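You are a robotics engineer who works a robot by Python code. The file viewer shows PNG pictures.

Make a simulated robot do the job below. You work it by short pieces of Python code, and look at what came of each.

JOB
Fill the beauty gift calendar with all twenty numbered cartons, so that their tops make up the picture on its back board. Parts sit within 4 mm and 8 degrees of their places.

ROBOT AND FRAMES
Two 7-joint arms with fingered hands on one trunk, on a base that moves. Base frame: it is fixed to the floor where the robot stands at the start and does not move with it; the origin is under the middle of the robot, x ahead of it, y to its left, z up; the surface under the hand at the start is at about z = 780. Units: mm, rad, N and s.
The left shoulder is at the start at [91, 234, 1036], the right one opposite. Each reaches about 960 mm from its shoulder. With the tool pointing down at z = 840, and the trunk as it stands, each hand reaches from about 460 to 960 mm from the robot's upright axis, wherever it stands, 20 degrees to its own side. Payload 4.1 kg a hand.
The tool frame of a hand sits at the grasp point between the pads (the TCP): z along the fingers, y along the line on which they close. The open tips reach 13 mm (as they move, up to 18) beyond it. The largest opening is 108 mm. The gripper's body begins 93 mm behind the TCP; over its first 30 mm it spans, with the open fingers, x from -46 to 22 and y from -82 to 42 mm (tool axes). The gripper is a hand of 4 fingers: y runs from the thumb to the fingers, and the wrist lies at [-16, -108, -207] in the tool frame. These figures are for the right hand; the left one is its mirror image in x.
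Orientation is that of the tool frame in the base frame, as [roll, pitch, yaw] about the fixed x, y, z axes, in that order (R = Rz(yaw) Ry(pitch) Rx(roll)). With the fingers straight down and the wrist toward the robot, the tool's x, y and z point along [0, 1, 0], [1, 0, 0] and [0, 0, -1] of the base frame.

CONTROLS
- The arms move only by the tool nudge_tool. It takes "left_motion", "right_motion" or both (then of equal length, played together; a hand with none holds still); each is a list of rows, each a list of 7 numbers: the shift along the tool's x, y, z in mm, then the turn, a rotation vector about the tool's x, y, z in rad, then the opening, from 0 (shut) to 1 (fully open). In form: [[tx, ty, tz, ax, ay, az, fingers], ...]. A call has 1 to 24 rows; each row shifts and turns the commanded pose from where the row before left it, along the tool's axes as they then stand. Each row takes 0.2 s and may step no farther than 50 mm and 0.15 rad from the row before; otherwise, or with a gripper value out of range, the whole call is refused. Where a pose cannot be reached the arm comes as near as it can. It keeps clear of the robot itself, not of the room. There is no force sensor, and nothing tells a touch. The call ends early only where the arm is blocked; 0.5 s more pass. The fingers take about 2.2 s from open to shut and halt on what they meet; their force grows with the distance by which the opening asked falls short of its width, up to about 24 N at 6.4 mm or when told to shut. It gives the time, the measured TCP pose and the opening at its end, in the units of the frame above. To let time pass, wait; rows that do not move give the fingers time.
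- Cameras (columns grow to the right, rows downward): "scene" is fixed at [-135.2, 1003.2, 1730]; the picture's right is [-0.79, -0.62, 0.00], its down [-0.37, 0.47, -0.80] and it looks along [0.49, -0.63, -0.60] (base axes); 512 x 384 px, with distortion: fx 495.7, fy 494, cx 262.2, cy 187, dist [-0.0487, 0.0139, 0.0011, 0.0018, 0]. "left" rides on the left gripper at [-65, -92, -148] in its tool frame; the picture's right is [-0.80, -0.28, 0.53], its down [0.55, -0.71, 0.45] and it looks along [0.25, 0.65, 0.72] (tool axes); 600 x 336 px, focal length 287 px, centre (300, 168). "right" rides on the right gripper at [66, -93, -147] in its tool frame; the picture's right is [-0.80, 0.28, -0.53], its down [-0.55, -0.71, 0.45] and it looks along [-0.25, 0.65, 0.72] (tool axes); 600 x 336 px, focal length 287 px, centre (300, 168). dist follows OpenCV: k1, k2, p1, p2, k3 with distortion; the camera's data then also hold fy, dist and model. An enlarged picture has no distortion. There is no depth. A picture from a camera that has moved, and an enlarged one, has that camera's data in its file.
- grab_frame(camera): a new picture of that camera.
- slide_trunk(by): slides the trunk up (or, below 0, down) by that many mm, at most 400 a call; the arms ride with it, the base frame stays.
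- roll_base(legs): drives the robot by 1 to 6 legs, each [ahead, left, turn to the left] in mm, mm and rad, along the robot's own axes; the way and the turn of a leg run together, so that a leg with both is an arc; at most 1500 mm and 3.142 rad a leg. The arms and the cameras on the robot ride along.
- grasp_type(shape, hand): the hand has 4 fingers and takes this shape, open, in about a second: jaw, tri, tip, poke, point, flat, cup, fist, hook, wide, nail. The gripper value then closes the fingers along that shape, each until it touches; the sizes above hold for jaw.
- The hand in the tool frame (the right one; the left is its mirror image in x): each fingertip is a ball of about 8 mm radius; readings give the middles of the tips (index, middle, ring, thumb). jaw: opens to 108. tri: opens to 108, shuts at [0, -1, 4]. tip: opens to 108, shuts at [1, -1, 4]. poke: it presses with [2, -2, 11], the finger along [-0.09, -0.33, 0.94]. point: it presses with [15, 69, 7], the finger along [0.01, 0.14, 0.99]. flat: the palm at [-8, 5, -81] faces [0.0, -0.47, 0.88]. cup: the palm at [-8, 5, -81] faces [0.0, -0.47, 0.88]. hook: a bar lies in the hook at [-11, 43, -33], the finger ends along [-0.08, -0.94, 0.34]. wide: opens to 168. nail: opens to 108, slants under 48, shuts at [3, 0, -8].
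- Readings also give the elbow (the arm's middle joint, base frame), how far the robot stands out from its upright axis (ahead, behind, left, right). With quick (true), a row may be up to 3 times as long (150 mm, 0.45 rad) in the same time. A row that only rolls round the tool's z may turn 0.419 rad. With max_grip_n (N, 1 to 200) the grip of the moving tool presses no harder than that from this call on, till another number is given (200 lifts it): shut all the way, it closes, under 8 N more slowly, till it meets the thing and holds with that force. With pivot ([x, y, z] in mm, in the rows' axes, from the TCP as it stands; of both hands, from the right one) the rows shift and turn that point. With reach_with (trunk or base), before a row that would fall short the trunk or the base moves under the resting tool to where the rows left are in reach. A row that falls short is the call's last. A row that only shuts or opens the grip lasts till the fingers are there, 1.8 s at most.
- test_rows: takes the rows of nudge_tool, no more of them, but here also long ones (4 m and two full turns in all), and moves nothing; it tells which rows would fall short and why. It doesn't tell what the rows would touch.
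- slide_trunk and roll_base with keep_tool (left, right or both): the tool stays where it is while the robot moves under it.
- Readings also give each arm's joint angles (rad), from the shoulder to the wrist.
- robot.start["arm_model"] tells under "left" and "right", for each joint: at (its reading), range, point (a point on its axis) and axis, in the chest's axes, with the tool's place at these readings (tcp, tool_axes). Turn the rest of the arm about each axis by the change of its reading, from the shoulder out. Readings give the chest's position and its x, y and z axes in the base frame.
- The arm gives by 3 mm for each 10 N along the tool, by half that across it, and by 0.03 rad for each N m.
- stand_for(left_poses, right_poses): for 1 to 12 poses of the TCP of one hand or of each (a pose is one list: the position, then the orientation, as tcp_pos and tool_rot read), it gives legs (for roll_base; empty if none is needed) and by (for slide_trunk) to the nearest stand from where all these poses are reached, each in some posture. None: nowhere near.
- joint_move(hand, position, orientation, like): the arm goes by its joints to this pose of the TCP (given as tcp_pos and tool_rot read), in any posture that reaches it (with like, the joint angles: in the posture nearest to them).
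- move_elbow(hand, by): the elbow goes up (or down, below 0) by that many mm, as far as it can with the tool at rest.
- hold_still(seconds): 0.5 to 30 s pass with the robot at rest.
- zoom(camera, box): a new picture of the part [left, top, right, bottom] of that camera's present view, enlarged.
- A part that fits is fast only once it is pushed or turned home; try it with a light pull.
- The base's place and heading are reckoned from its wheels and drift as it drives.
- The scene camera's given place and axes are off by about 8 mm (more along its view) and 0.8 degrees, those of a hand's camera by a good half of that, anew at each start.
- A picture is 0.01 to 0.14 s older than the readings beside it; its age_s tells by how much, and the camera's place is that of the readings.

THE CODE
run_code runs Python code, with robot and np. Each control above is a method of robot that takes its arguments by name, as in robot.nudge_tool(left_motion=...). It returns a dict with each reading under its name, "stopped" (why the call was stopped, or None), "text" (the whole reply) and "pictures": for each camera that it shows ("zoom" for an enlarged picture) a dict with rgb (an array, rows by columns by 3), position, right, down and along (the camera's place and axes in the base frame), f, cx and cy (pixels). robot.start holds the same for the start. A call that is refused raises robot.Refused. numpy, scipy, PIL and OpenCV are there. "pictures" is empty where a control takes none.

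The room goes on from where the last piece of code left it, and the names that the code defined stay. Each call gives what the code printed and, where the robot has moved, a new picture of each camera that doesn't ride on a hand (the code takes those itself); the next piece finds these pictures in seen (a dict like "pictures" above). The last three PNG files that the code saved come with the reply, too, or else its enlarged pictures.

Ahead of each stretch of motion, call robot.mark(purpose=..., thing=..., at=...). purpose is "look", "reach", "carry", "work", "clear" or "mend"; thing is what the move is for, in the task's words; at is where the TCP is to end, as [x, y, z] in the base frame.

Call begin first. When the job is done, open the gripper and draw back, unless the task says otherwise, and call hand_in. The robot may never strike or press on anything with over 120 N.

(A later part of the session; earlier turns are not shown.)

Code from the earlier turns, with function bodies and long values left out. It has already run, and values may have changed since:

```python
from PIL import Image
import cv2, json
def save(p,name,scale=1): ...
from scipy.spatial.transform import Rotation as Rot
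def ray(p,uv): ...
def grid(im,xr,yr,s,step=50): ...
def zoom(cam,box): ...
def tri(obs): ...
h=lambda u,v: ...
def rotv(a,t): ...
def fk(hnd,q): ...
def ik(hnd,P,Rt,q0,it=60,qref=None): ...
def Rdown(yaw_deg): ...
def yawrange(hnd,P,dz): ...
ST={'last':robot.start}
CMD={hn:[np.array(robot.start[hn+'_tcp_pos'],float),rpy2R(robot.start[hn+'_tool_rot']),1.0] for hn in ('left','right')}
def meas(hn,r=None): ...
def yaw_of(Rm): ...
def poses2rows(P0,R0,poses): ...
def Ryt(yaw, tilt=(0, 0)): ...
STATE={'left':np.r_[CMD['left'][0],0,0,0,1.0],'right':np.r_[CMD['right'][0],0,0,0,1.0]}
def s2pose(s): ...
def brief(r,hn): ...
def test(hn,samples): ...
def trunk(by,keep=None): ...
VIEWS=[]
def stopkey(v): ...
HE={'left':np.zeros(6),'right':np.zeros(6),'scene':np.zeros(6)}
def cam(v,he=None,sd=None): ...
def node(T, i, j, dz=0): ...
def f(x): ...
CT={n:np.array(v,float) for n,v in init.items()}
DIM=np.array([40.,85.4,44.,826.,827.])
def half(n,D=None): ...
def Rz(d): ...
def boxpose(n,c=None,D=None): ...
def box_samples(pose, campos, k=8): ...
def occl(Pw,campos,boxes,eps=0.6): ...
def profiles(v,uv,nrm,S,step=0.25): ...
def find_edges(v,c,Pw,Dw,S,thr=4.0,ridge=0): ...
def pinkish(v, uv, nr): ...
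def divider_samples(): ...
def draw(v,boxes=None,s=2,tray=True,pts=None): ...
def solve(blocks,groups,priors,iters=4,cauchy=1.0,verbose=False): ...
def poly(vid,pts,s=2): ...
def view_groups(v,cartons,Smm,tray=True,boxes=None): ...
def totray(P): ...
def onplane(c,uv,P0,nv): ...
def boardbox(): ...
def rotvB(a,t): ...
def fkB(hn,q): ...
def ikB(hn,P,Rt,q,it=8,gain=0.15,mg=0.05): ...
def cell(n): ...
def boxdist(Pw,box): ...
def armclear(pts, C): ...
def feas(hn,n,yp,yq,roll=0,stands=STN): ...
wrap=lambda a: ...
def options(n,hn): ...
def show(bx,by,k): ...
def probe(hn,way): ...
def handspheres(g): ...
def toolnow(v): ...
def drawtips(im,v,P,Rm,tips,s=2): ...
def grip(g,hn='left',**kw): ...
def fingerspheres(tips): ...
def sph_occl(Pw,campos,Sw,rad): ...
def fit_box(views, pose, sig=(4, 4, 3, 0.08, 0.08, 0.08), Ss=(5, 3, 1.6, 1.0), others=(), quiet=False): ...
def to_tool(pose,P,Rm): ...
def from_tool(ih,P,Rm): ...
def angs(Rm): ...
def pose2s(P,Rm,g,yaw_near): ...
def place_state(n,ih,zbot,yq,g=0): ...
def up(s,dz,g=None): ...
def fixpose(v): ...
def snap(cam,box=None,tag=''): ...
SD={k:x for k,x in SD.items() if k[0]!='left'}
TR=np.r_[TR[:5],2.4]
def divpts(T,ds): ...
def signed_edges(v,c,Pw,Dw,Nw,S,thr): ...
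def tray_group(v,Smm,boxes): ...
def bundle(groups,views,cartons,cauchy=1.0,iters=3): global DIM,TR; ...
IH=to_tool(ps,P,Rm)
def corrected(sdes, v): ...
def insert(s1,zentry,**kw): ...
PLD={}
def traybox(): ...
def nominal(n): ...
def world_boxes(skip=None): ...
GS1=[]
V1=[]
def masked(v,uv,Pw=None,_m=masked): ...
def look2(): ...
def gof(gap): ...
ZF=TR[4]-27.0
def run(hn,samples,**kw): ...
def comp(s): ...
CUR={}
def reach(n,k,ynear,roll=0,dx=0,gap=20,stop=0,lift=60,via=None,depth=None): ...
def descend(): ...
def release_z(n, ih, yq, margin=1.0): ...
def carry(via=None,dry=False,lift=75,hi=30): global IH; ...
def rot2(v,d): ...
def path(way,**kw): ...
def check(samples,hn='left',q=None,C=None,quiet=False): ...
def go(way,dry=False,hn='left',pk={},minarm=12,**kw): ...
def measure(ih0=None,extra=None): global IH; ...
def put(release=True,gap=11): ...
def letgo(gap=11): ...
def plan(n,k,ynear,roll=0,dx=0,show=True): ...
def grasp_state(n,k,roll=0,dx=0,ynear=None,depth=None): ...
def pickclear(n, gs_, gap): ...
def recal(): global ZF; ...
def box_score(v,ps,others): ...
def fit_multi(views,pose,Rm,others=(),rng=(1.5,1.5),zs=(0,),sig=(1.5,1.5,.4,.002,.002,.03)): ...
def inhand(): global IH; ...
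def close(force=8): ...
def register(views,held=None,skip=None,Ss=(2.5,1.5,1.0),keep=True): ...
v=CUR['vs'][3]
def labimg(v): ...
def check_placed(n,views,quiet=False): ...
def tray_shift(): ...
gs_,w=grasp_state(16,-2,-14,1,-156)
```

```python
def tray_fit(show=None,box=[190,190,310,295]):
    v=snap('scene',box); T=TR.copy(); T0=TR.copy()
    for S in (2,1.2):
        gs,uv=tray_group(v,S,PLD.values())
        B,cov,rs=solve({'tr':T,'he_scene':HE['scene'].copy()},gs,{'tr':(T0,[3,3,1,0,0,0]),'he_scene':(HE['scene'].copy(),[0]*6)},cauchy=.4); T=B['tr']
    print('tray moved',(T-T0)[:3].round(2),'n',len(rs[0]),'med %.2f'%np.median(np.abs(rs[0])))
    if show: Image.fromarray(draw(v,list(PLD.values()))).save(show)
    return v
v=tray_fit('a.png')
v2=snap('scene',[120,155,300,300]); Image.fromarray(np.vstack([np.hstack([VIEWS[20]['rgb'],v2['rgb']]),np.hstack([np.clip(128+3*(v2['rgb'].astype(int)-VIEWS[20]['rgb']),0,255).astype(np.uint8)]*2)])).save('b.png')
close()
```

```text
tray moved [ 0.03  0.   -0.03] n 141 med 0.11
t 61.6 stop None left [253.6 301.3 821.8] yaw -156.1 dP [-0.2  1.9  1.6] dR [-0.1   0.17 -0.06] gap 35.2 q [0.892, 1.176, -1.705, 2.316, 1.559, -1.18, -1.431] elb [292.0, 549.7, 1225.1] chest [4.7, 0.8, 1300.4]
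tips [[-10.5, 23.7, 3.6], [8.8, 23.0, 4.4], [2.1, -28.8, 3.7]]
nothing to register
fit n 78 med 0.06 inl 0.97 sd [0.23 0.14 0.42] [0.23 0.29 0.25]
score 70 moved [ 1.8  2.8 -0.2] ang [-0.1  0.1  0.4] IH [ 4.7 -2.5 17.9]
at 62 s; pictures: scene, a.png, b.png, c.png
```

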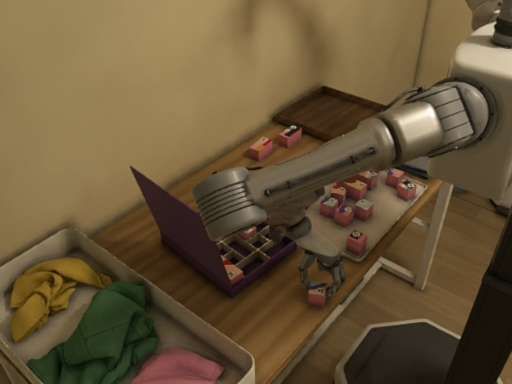

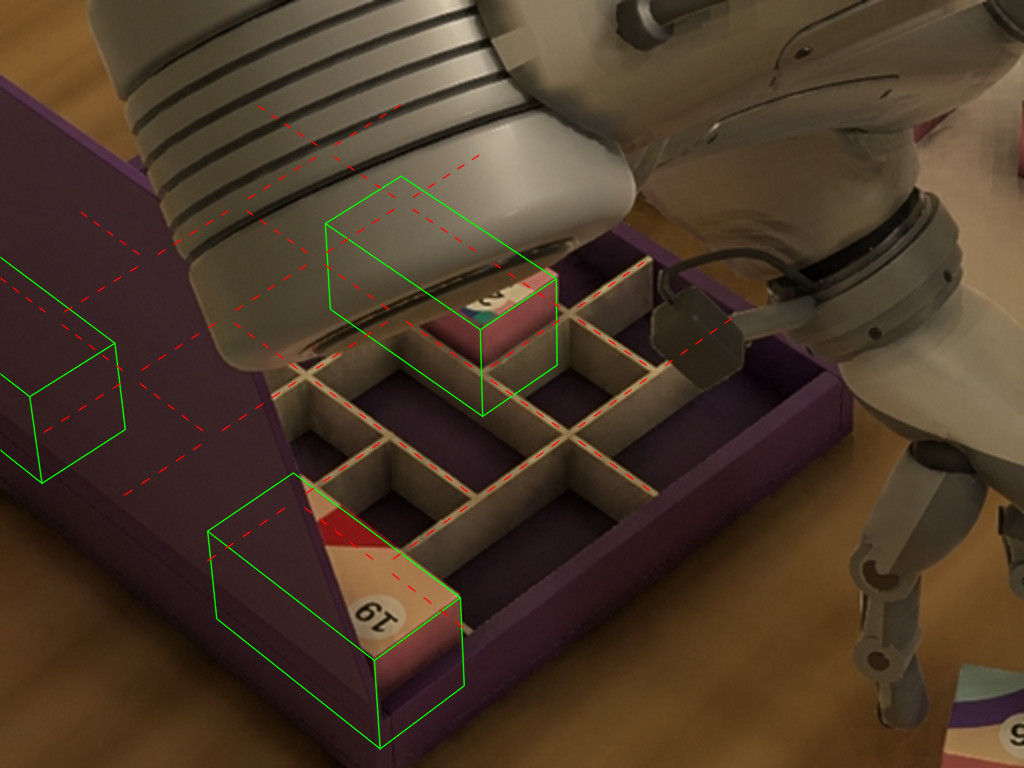

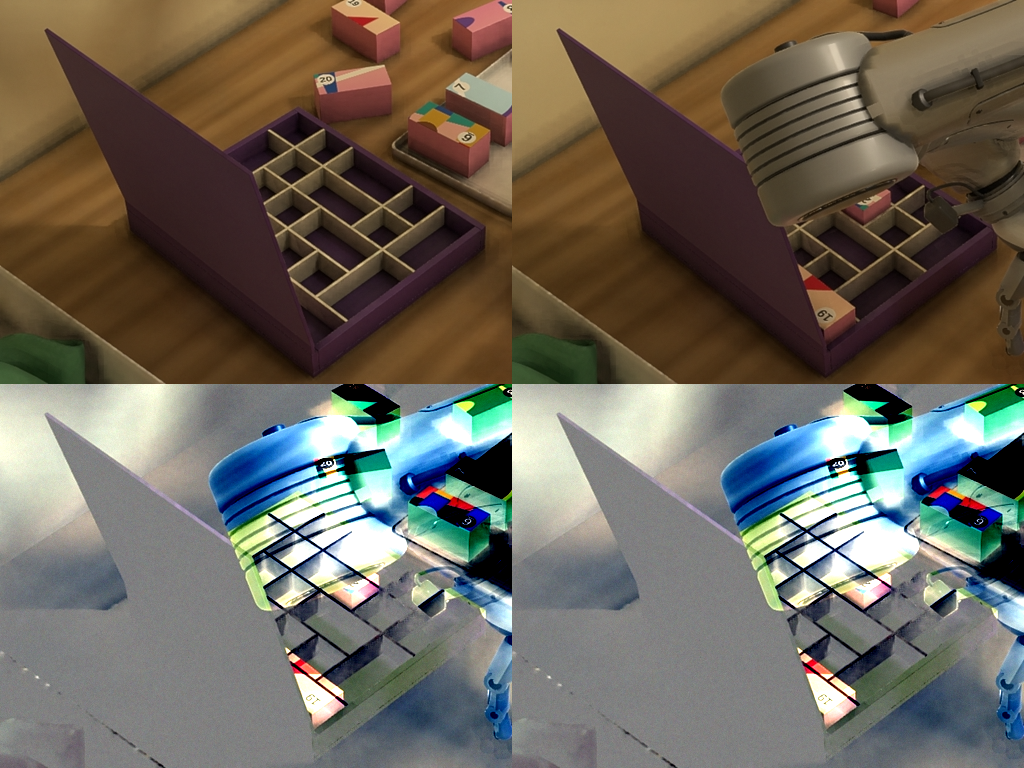

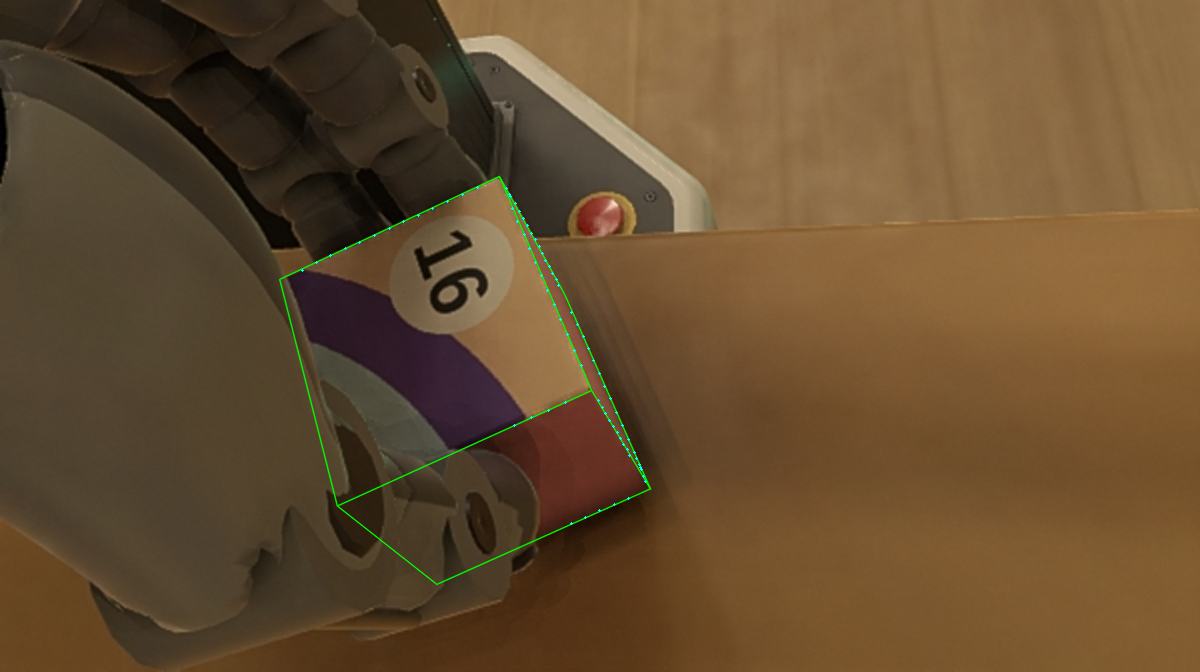

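```python
carry()
```

```text
arm-board/wall 80 hand-board/wall 13 ikerr 0.0 torso 227 [ 1.21  0.82 -1.61  1.34  1.75 -1.73 -2.45] elb [ 416.  428. 1246.]
t 64.9 stop None left [584.8 376.9 879.1] yaw 173.2 dP [-0.7 -0.5  0.7] dR [-0.08  0.22  0.24] gap 34.2 q [1.206, 0.84, -1.59, 1.367, 1.742, -1.735, -2.429] elb [413.3, 434.1, 1245.8] chest [6.0, -1.0, 1301.7]
reg n 97 med 0.25 sd [-1.08 -0.94  1.3 ] [-0.04  0.02 -0.  ] +- [0.3 0.4 0.6] tool-cmd [-0.77  0.21  0.35]
fit n 156 med 0.09 inl 0.90 sd [0.22 0.06 0.37] [0.18 0.29 0.19]
IH change [-0.06 -0.31  0.34] [ 0.53 -0.09 -0.02] | off cell [ 0.6   0.08 50.79] ang [-0.03 -0.37  0.15] zrel 803.8
at 65 s; pictures: scene, a.png, b.png
```

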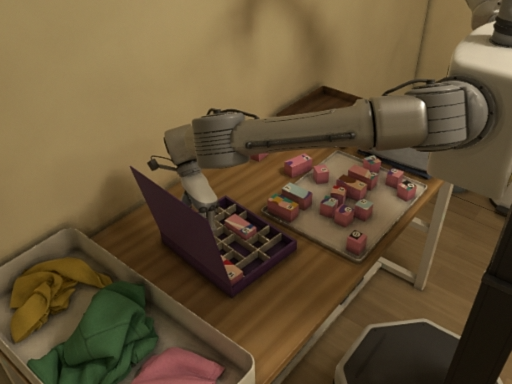

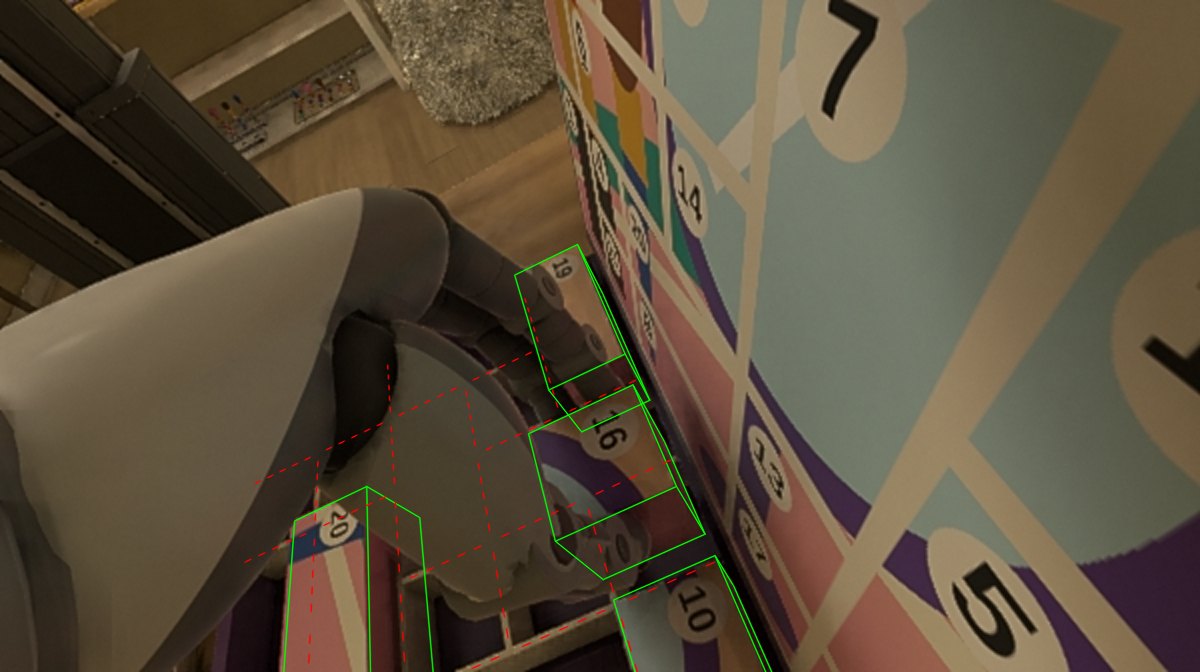

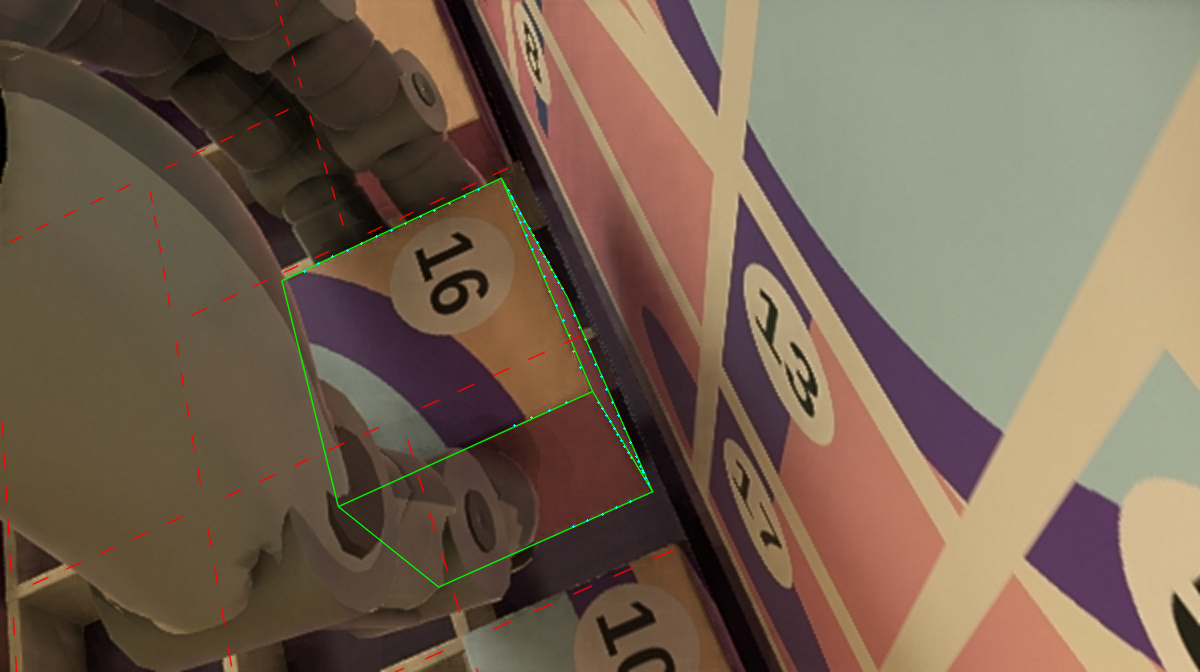

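```python
put(gap=9)
```

```text
arm-board/wall 72 hand-board/wall 5 ikerr 0.0 torso 405 [ 1.16  0.77 -1.61  1.26  1.71 -1.7  -2.48] elb [ 417.  415. 1221.]
t 66.6 stop None left [583.4 378.3 844.8] yaw 172.8 dP [-1.6  0.9  0.5] dR [ 0.   -0.11  0.01] gap 34.2 q [1.162, 0.784, -1.614, 1.281, 1.709, -1.691, -2.471] elb [413.6, 418.5, 1227.6] chest [4.2, -0.6, 1305.1]
reg n 21 med 0.44 sd [-0.76  0.07  0.35] [-0.01  0.   -0.01] +- [0.5 0.6 0.7] tool-cmd [-0.44  2.25  1.87]
fit n 56 med 0.11 inl 0.91 sd [0.48 0.11 0.67] [0.36 0.51 0.3 ]
in cell: IH change [-0.06  0.3  -0.09] off [-0.13  2.14 18.24] tool-cmd [-0.4  2.3  1.9]
t 68.1 stop None left [581.1 379.4 844.4] yaw 172.8 dP [-3.9  2.   0.1] dR [ 0.02  0.   -0.02] gap 47.6 q [1.161, 0.784, -1.614, 1.283, 1.71, -1.693, -2.471] elb [414.4, 420.4, 1225.6] chest [4.8, -0.5, 1304.0]
reg n 27 med 0.22 sd [-0.66 -0.34  0.57] [-0.01  0.01 -0.01] +- [0.5 0.5 0.6] tool-cmd [-2.43  2.55  1.02]
carton 16 score 33 off cell [-0.82  0.22 -0.  ] ang [-0.01 -0.01  0.62]
at 68 s; pictures: scene, a.png, b.png
```

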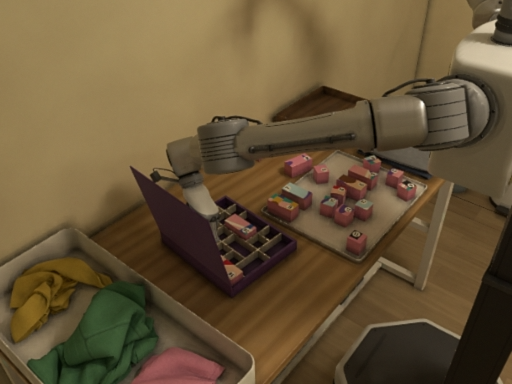

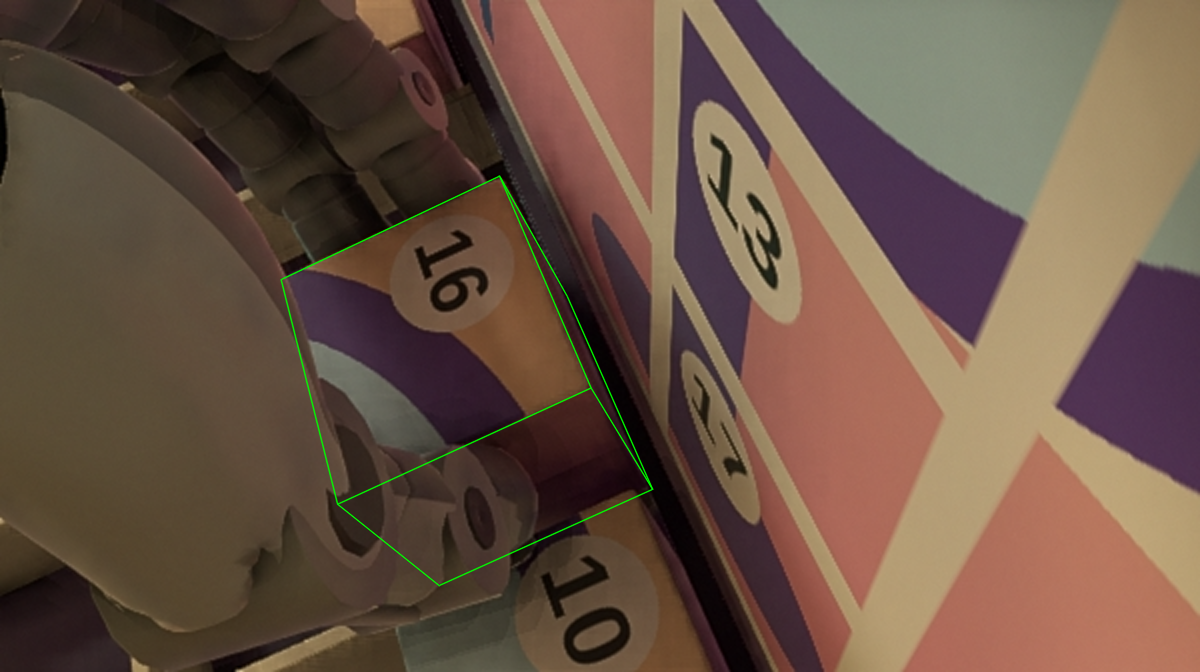

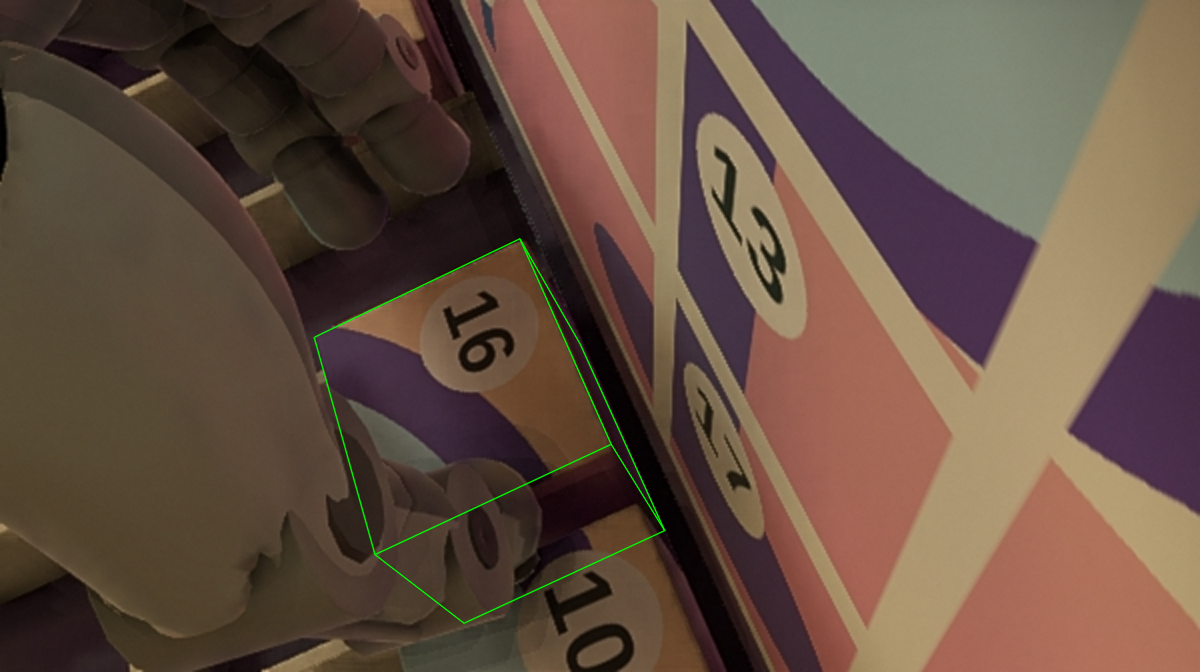

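```python
print(ST['last']['text'])
v=snap('left',[280,230,370,310]); save(v,'a.png',2)
tray_fit('b.png')
save(snap('scene',[175,170,255,235]),'c.png',2)
```

```text
clock: 68.1
left_tcp_pos: [581.1, 379.4, 844.4]
left_tool_rot: [3.134, 0.246, -1.699]
left_finger_gap: 47.6
left_shape: tri
left_fingertips: [[-8.4, 32.9, 5.2], [8.9, 32.8, 5.5], [27.4, -8.4, -60.6], [2.0, -29.7, 3.0]]
left_joint angles: [1.161, 0.784, -1.614, 1.283, 1.71, -1.693, -2.471]
left_elbow: [414.4, 420.4, 1225.6]
right_tcp_pos: [542.0, -203.0, 1380.0]
right_tool_rot: [-3.139, -0.001, 1.571]
right_finger_gap: 107.8
right_shape: jaw
right_fingertips: [[8.6, 61.0, 3.8], [-10.1, 62.4, 3.8], [-27.9, 62.3, 0.0], [-7.1, -60.8, 2.3]]
right_joint angles: [1.536, 1.169, -0.627, 1.847, -1.733, 1.855, -2.204]
right_elbow: [353.3, -498.5, 1424.2]
left joints allow a turn about the tool's z of: [0.873, -2.094]
trunk travel left (down, up): [-809.0, 131.0]
robot x, y, heading: [-1.6, -2.9, 0.001]
stands out: [744.0, 289.0, 502.0, 579.0]
chest position: [4.8, -0.5, 1304.0]
chest axes: [[1.0, 0.0002, -0.0032], [-0.0002, 1.0, 0.0002], [0.0032, -0.0002, 1.0]]
tray moved [0.04 0.03 0.  ] n 199 med 0.09
at 68 s; pictures: a.png, b.png, c.png
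```

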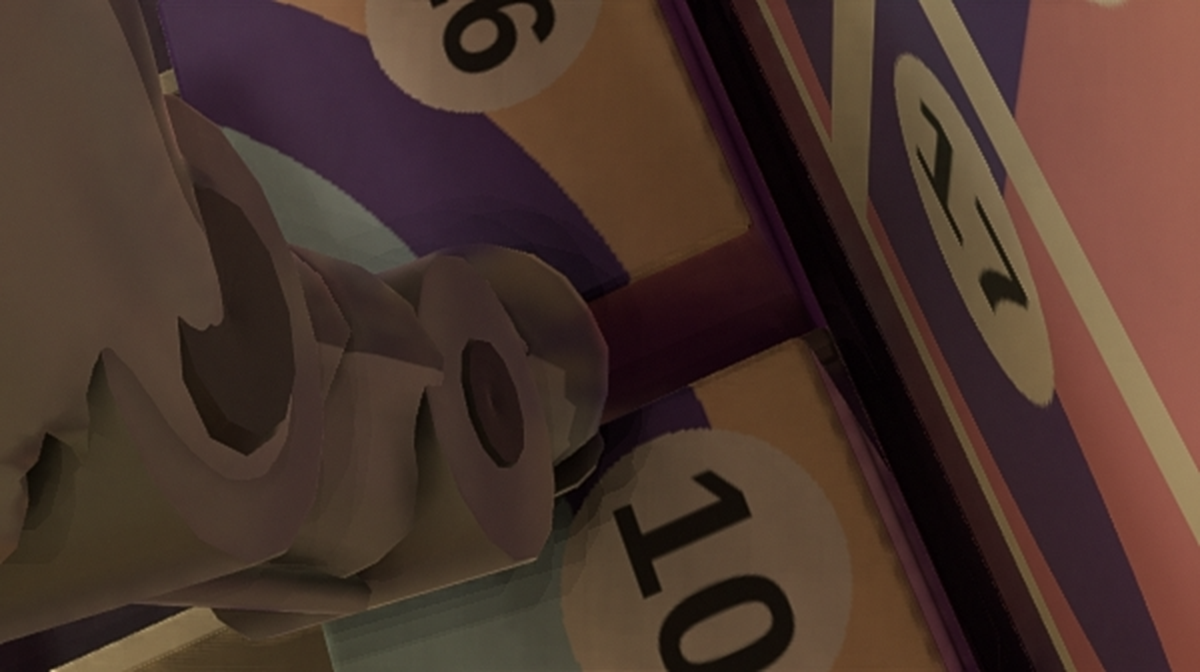

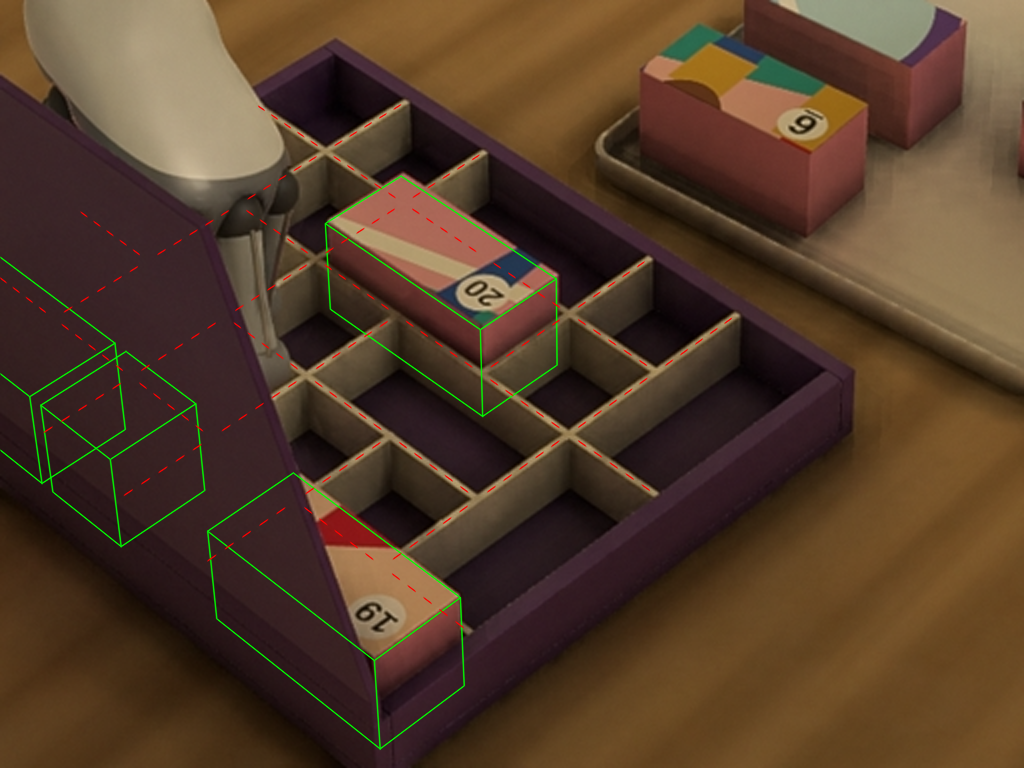

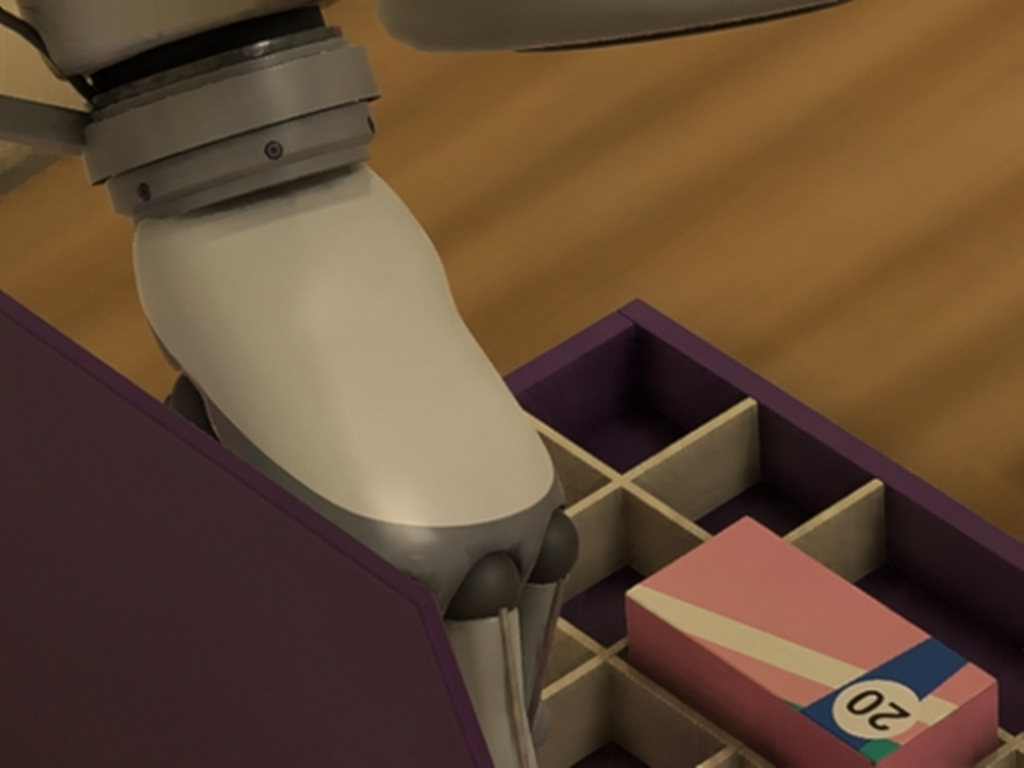

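```python
_rz=release_z
def release_z(n,ih,yq,margin=None):
    tips=np.array(ST['last']['left_fingertips'])[[0,1,3]].astype(float); zb=ZF+0.6
    s=place_state(n,ih,zb,yq); P,Rm,_=s2pose(s); need=0
    for t in tips:
        for o in (0,3,6,9):
            W=P+Rm@(t+[0,np.sign(t[1])*o,0]); need=max(need,TR[4]+8+1.0-W[2])
            for m,bx in PLD.items():
                if m==n: continue
                d=np.maximum(np.abs((W-bx[0])@bx[1])[:2]-bx[2][:2],0); dh=np.linalg.norm(d)
                if dh<10: need=max(need,ZF+DIM[2]+np.sqrt(max(10**2-dh**2,0))*.8+1.8-W[2])
    return zb+max(need,0)
def carry(via=None,dry=False,lift=75,hi=50,minarm=25):
    n=CUR['n']; yq=CUR['yq']
    hv=comp(place_state(n,IH,TR[4]+6,yq)); CUR['zrel']=release_z(n,IH,yq)
    robot.mark(purpose='carry',thing='carton %d'%n,at=[float(x) for x in place_state(n,IH,CUR['zrel'],yq)[:3]])
    s0=STATE['left']
    go(([up(s0,lift)] if lift else [])+(via or [])+[up(hv,hi),hv],pk=dict(v0=8,acc=9,v1=4,blend=26),dry=dry,minarm=minarm)
    if not dry: measure()
def measure(ih0=None):
    global IH
    if ih0 is not None: IH=ih0
    n=CUR['n']; a,b=look2(); vs=[a,b,snap('left',[300,40,600,336]),snap('left',[90,230,340,336])]
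    register(vs,held=IH,skip=n); P,Rm=toolnow(b)
    ps=fit_box([b,vs[2]],from_tool(IH,P,Rm),sig=(.7,1,.5,.012,.012,.015),Ss=(1.4,1.0,.7),others=list(PLD.values())); ih=to_tool(ps,P,Rm)
    print('IH change',(ih[0]-IH[0]).round(2),np.degrees(Rot.from_matrix(ih[1]@IH[1].T).as_rotvec()).round(2),'| off cell',((ps[0]-nominal(n)[0])@Rz(TR[2])).round(2),'ang',(angs(ps[1])-[0,0,TR[2]]).round(2),'zrel %.1f'%CUR['zrel'])
    CUR['IH0']=IH; IH=ih; CUR['v']=(a,b); CUR['vs']=vs
    Image.fromarray(draw(a,[ps]+list(PLD.values()))).save('a.png');Image.fromarray(draw(b,[ps],pts=b['used'])).save('b.png')
def put(release=True,gap=11):
    n=CUR['n']; yq=CUR['yq']; zr=CUR['zrel']=release_z(n,IH,yq)
    s1=corrected(place_state(n,IH,zr,yq),CUR['v'][1]); s0=STATE['left']
    zentry=s0[2]-1.5
    sm=[np.r_[s1[:2],zentry,s1[3:]]]; dzs=zentry-s1[2]; m=max(3,int(np.ceil(dzs/6)))
    sm+=[np.r_[s1[:2],zentry-dzs*k/m,s1[3:]] for k in range(1,m+1)]
    check(sm); assert ST['chk'][0]>15
    run('left',sm)
    a,b=look2(); register([a,b,snap('left',[90,230,340,336])],held=IH,skip=n); P,Rm=toolnow(b)
    ps=fit_box([b],from_tool(IH,P,Rm),sig=(.7,1,1.5,.012,.012,.015),Ss=(2,1,.7),others=[traybox()]+list(PLD.values())); ih=to_tool(ps,P,Rm)
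    sc=box_score(b,ps,[traybox()]+list(PLD.values()))
    r=np.linalg.norm(ih[0]-IH[0]); print('in cell: score %.0f IH change'%sc,(ih[0]-IH[0]).round(2),'off',((ps[0]-nominal(n)[0])@Rz(TR[2])).round(2))
    Image.fromarray(draw(b,[ps],tray=False)).save('a.png')
    if r>1.8 or P[2]-CMD['left'][0][2]>3.2 or sc<20 or not release: print('NOT RELEASED'); return False
    letgo(gap); return True
BIAS=np.array([-1.2,0.8,0.8])
recal()
gs_,w=grasp_state(6,-2,0,0,-181); print(pickclear(6,gs_,105))
reach(6,-2,-181)
```

```text
n 11013 med 0.16 inl 0.94
TR [553.576 289.025  -6.847  46.033 813.422   3.063] DIM [ 39.632  85.578  43.962 824.346 828.254]
HE [ 1.614 -1.037 -4.839] [ 0.296 -0.009  0.141] [0.6   0.694 0.925]
{9: [-0.2, -0.5, -0.1], 1: [-0.6, -0.6, -0.1], 15: [-0.5, 0.1, -0.1], 2: [-0.5, 0.3, -0.2], 3: [-0.7, 0.3, -0.1], 5: [-0.8, 0.2, -0.1], 18: [-1.0, 0.1, -0.1], 17: [-0.4, 0.5, -0.2], 12: [-0.6, 0.6, -0.1], 13: [-1.0, 0.4, -0.1], 4: [-1.0, 0.6, -0.1], 11: [-0.4, 0.8, -0.2], 10: [-0.1, 0.9, -0.0], 16: [0.0, 1.2, -0.2]}
{}
arm-board/wall 75 hand-board/wall 8 ikerr 0.0 torso 353 [ 1.15  0.48 -1.49  1.42  1.87 -1.51 -2.07] elb [ 442.  317. 1184.]
t 71.7 stop None left [514.8  87.6 824.7] yaw 179.0 dP [-0.9  0.1  0.8] dR [0.   0.03 0.22] gap 103.3 q [1.169, 0.501, -1.501, 1.461, 1.876, -1.497, -2.049] elb [441.4, 323.5, 1186.2] chest [6.3, -1.5, 1301.2]
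reg n 310 med 0.13 sd [-0.51  1.44  1.21] [ 0.02 -0.02 -0.03] +- [0.2 0.2 0.2] tool-cmd [0.17 0.84 0.48]
grasp error (tool) [-0.1 -1.4  0.3] world [ 1.4  0.  -0.3]
at 72 s; pictures: scene, a.png
```

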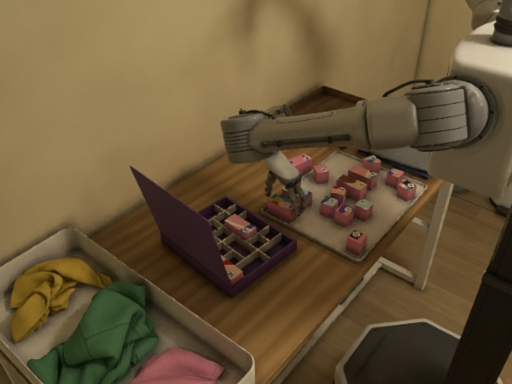

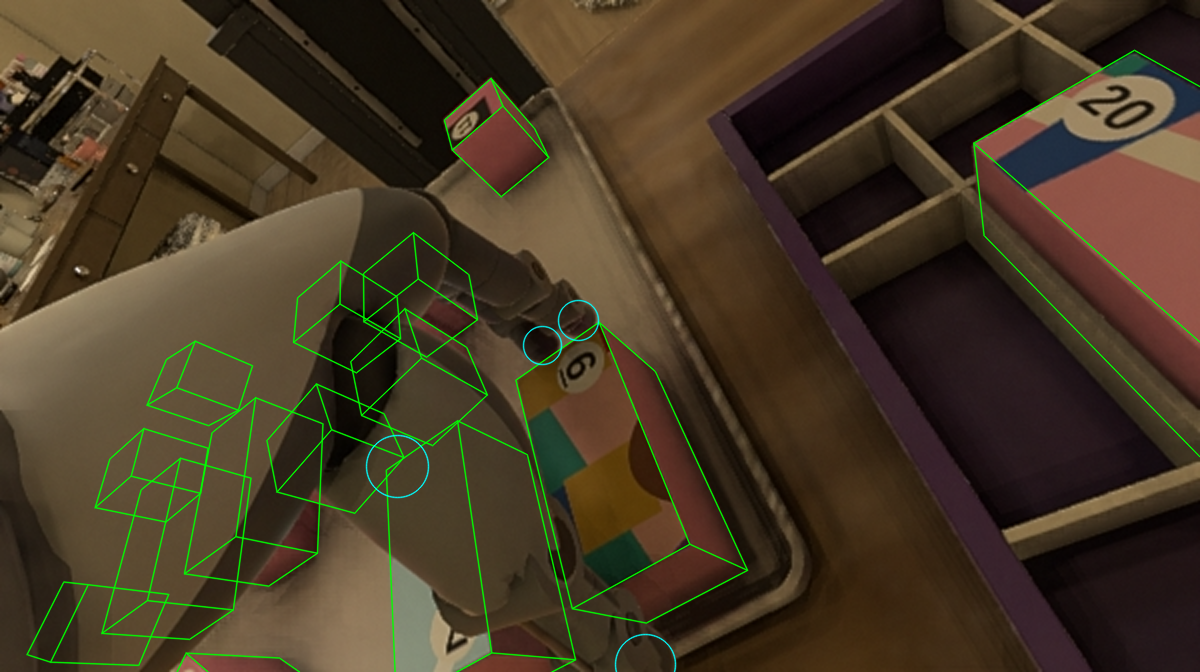

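```python
a,b=CUR['v']; P,Rm=toolnow(b)
sz=snap('scene',[250,160,336,225]); Image.fromarray(drawtips(draw(sz,list(world_boxes().values()),tray=False),sz,P,Rm,b['tips'])).save('a.png')
v=snap('left',[240,135,340,191]); Image.fromarray(drawtips(draw(v,[],tray=False),v,P,Rm,b['tips'])).save('b.png')
```

```text
at 72 s; pictures: a.png, b.png
```

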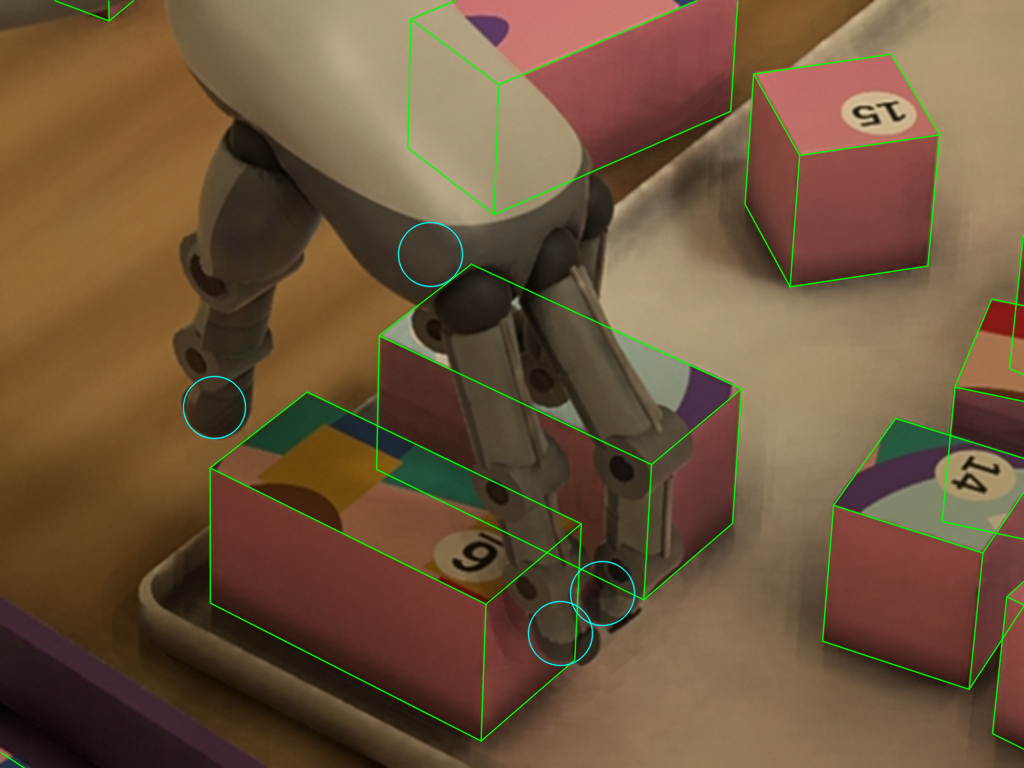

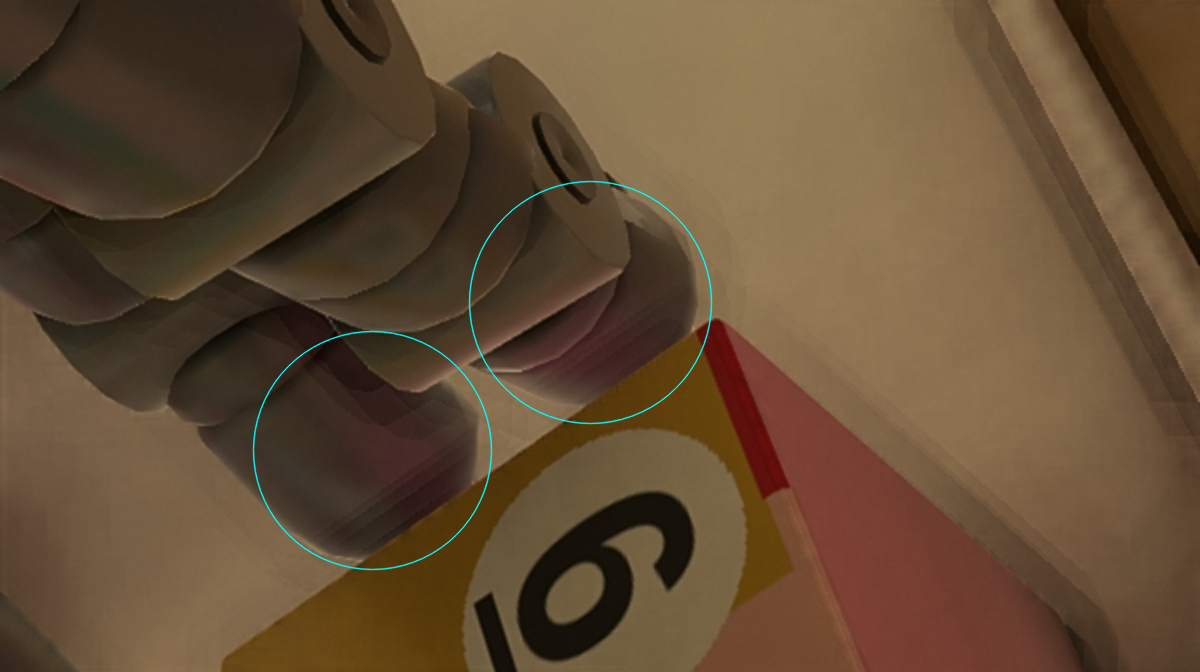

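```python
close(); carry()
```

```text
t 73.0 stop None left [514.8  87.5 824.5] yaw 179.0 dP [-0.9  0.   0.6] dR [0.12 0.03 0.22] gap 84.6 q [1.169, 0.501, -1.501, 1.461, 1.876, -1.497, -2.051] elb [441.4, 323.5, 1186.2] chest [6.3, -1.5, 1301.2]
tips [[-8.7, 50.1, 4.3], [9.2, 49.7, 3.9], [5.5, -49.0, 2.7]]
reg n 193 med 0.22 sd [-0.47  1.58  1.09] [ 0.02 -0.01 -0.  ] +- [0.2 0.2 0.3] tool-cmd [0.15 0.89 0.18]
fit n 118 med 0.06 inl 0.99 sd [0.17 0.1  0.3 ] [0.16 0.21 0.12]
score 98 moved [1.2 0.4 0.1] ang [-0.  -0.1 -0. ] IH [ 0.2  0.7 17.7]
arm-board/wall 90 hand-board/wall 69 ikerr 0.0 torso 355 [ 1.12  0.91 -1.52  1.66  1.84 -1.58 -2.34] elb [ 392.  461. 1237.]
t 76.7 stop None left [507.1 295.3 858.6] yaw 173.6 dP [-2.7  1.5  0.3] dR [-0.12  0.13  0.21] gap 83.9 q [1.127, 0.923, -1.515, 1.677, 1.841, -1.576, -2.33] elb [389.3, 466.9, 1240.0] chest [6.0, 0.3, 1302.6]
reg n 325 med 0.22 sd [-1.25  0.   -0.64] [ 0.05 -0.02  0.04] +- [0.1 0.1 0.3] tool-cmd [-0.98  2.3   1.56]
fit n 231 med 0.06 inl 0.94 sd [0.15 0.07 0.26] [0.12 0.19 0.09]
IH change [-0.02  0.15  0.51] [0.01 0.3  0.17] | off cell [-0.11  1.52 33.25] ang [-0.32  0.01  0.03] zrel 787.0
at 77 s; pictures: scene, c.png, a.png, b.png
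```

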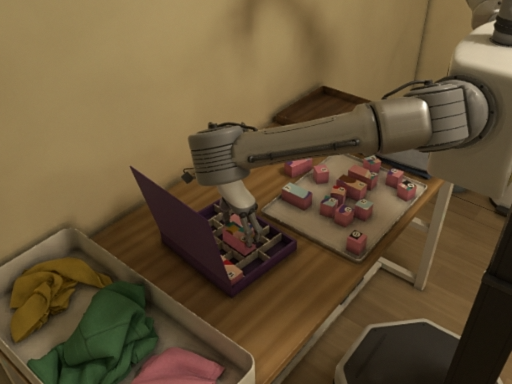

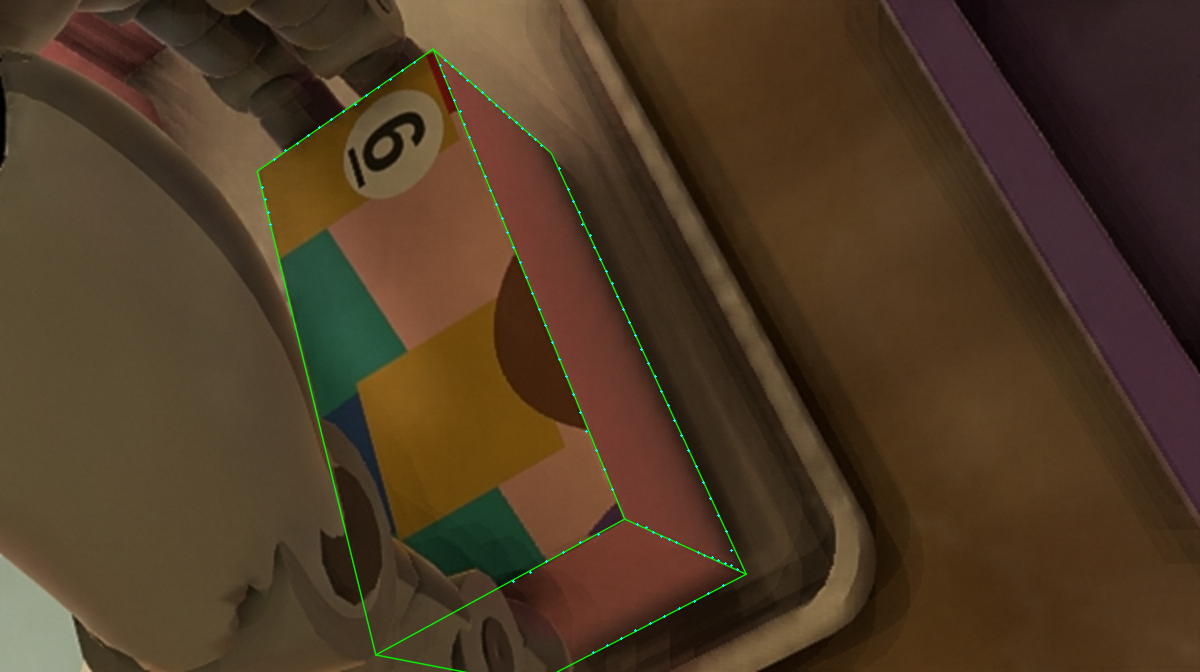

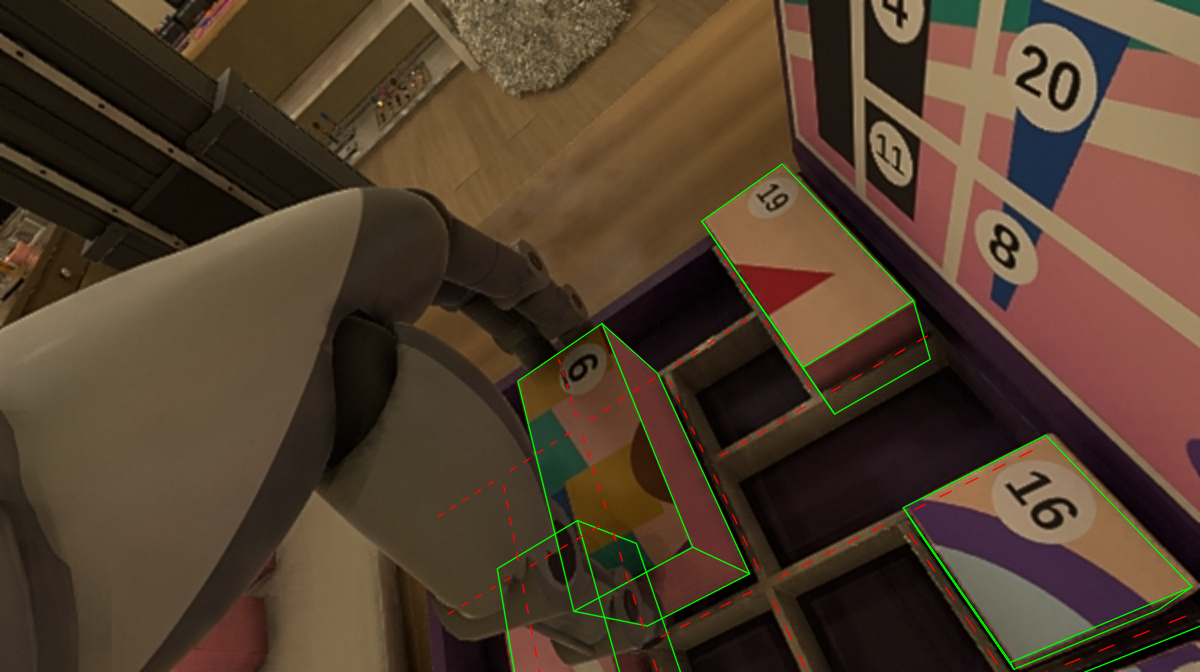

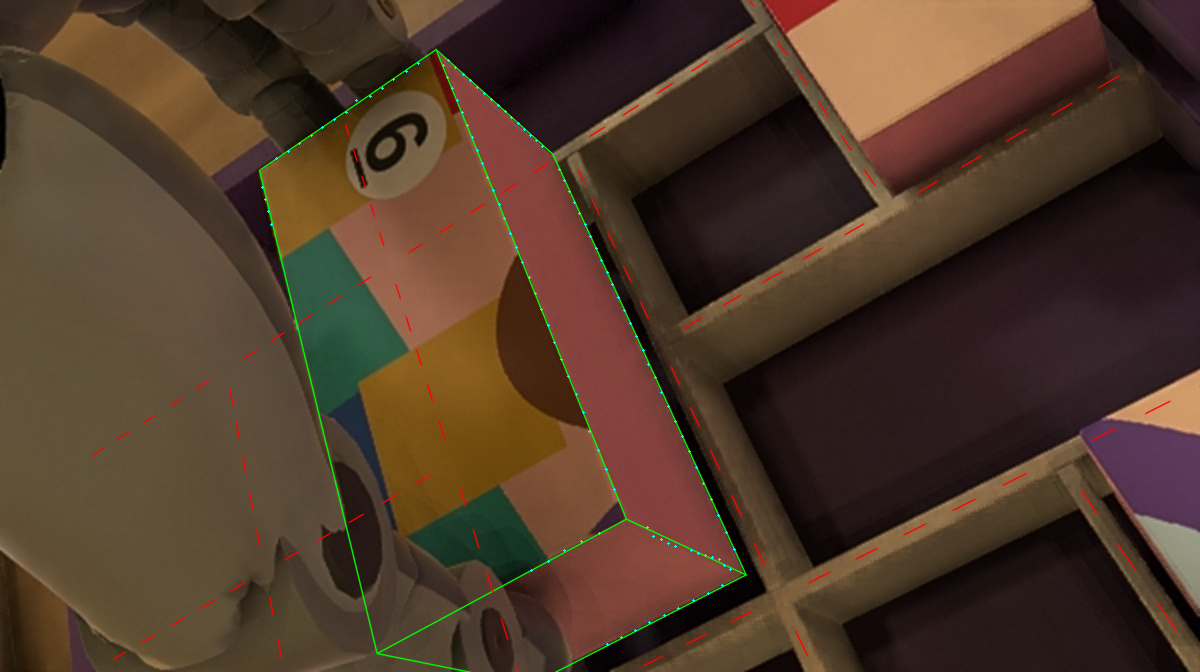

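```python
for n in PLD: PLD[n]=nominal(n)
put()
plan(7,0,-90);plan(7,1,0);plan(8,-1,-17);plan(8,-2,-107);plan(15,-1,-39);plan(11,0,-180);plan(2,1,-162);plan(2,-2,-72);
```

```text
arm-board/wall 73 hand-board/wall 64 ikerr 0.0 torso 380 [ 1.09  0.86 -1.54  1.59  1.8  -1.55 -2.37] elb [ 394.  450. 1216.]
t 78.6 stop None left [507.1 292.3 828.4] yaw 173.6 dP [-2.7  0.1  2.8] dR [ 0.05 -0.09  0.18] gap 83.0 q [1.086, 0.874, -1.525, 1.614, 1.796, -1.552, -2.351] elb [389.8, 456.7, 1217.6] chest [5.2, 0.5, 1302.6]
reg n 191 med 0.38 sd [ 0.83 -0.12 -0.43] [ 0.01 -0.01  0.  ] +- [0.2 0.1 0.3] tool-cmd [-0.98  2.09  2.5 ]
fit n 63 med 0.05 inl 0.97 sd [0.49 0.26 0.62] [0.46 0.39 0.19]
in cell: score 55 IH change [ 0.07  0.19 -0.32] off [-0.14 -0.25  1.86]
t 80.0 stop None left [507.9 292.5 826.3] yaw 173.6 dP [-1.9  0.3  0.7] dR [-0.02 -0.21  0.18] gap 97.2 q [1.084, 0.874, -1.527, 1.614, 1.794, -1.548, -2.351] elb [389.8, 456.7, 1217.6] chest [5.1, 1.1, 1301.8]
reg n 177 med 0.37 sd [-1.36  1.83 -0.26] [ 0.01 -0.01  0.03] +- [0.2 0.1 0.3] tool-cmd [-0.6   2.08  1.33]
carton 6 score 54 off cell [-1.09 -0.76  0.69] ang [0.01 0.09 0.04]
7 pick -91 place -7 | arm-board/wall 18 hand-board/wall 60 ikerr 0.0 torso 327 [ 0.6   1.03 -1.17  1.8   0.39 -0.82  1.16] elb [ 267.  535. 1144.]
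    every row is in reach
7 pick -1 place 83 | arm-board/wall 35 hand-board/wall 30 ikerr 0.0 torso 204 [ 0.77  0.69 -1.15  1.59  0.6  -1.87  2.44] elb [ 350.  426. 1102.]
    every row is in reach
8 pick -17 place -97 | arm-board/wall 63 hand-board/wall 77 ikerr 0.0 torso 268 [ 1.13  1.   -1.64  1.75  2.   -0.6  -1.12] elb [ 374.  488. 1253.]
    every row is in reach
8 pick -107 place -187 | arm-board/wall 99 hand-board/wall 77 ikerr 0.0 torso 355 [ 1.14  0.65 -1.49  1.44  1.84 -1.6  -2.3 ] elb [ 429.  380. 1201.]
    every row is in reach
15 pick -39 place -97 | arm-board/wall 59 hand-board/wall 77 ikerr 0.0 torso 234 [ 1.08  0.75 -1.37  1.24  2.06 -0.93 -1.31] elb [ 410.  418. 1201.]
    every row is in reach
11 pick -180 place -7 | arm-board/wall 51 hand-board/wall 77 ikerr 0.0 torso 190 [ 0.2   0.83 -0.96  2.19  0.05 -1.24  1.12] elb [ 163.  502. 1036.]
    every row is in reach
2 pick -162 place 83 | arm-board/wall 54 hand-board/wall 18 ikerr 0.0 torso 206 [ 0.66  0.97 -1.31  2.06  0.63 -1.89  2.72] elb [ 287.  516. 1135.]
    every row is in reach
2 pick -72 place -187 | arm-board/wall 44 hand-board/wall 18 ikerr 0.0 torso 218 [ 1.16  0.97 -1.69  1.66  1.86 -1.45 -2.44] elb [ 382.  480. 1255.]
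    every row is in reach
at 80 s; pictures: scene, a.png, b.png
```

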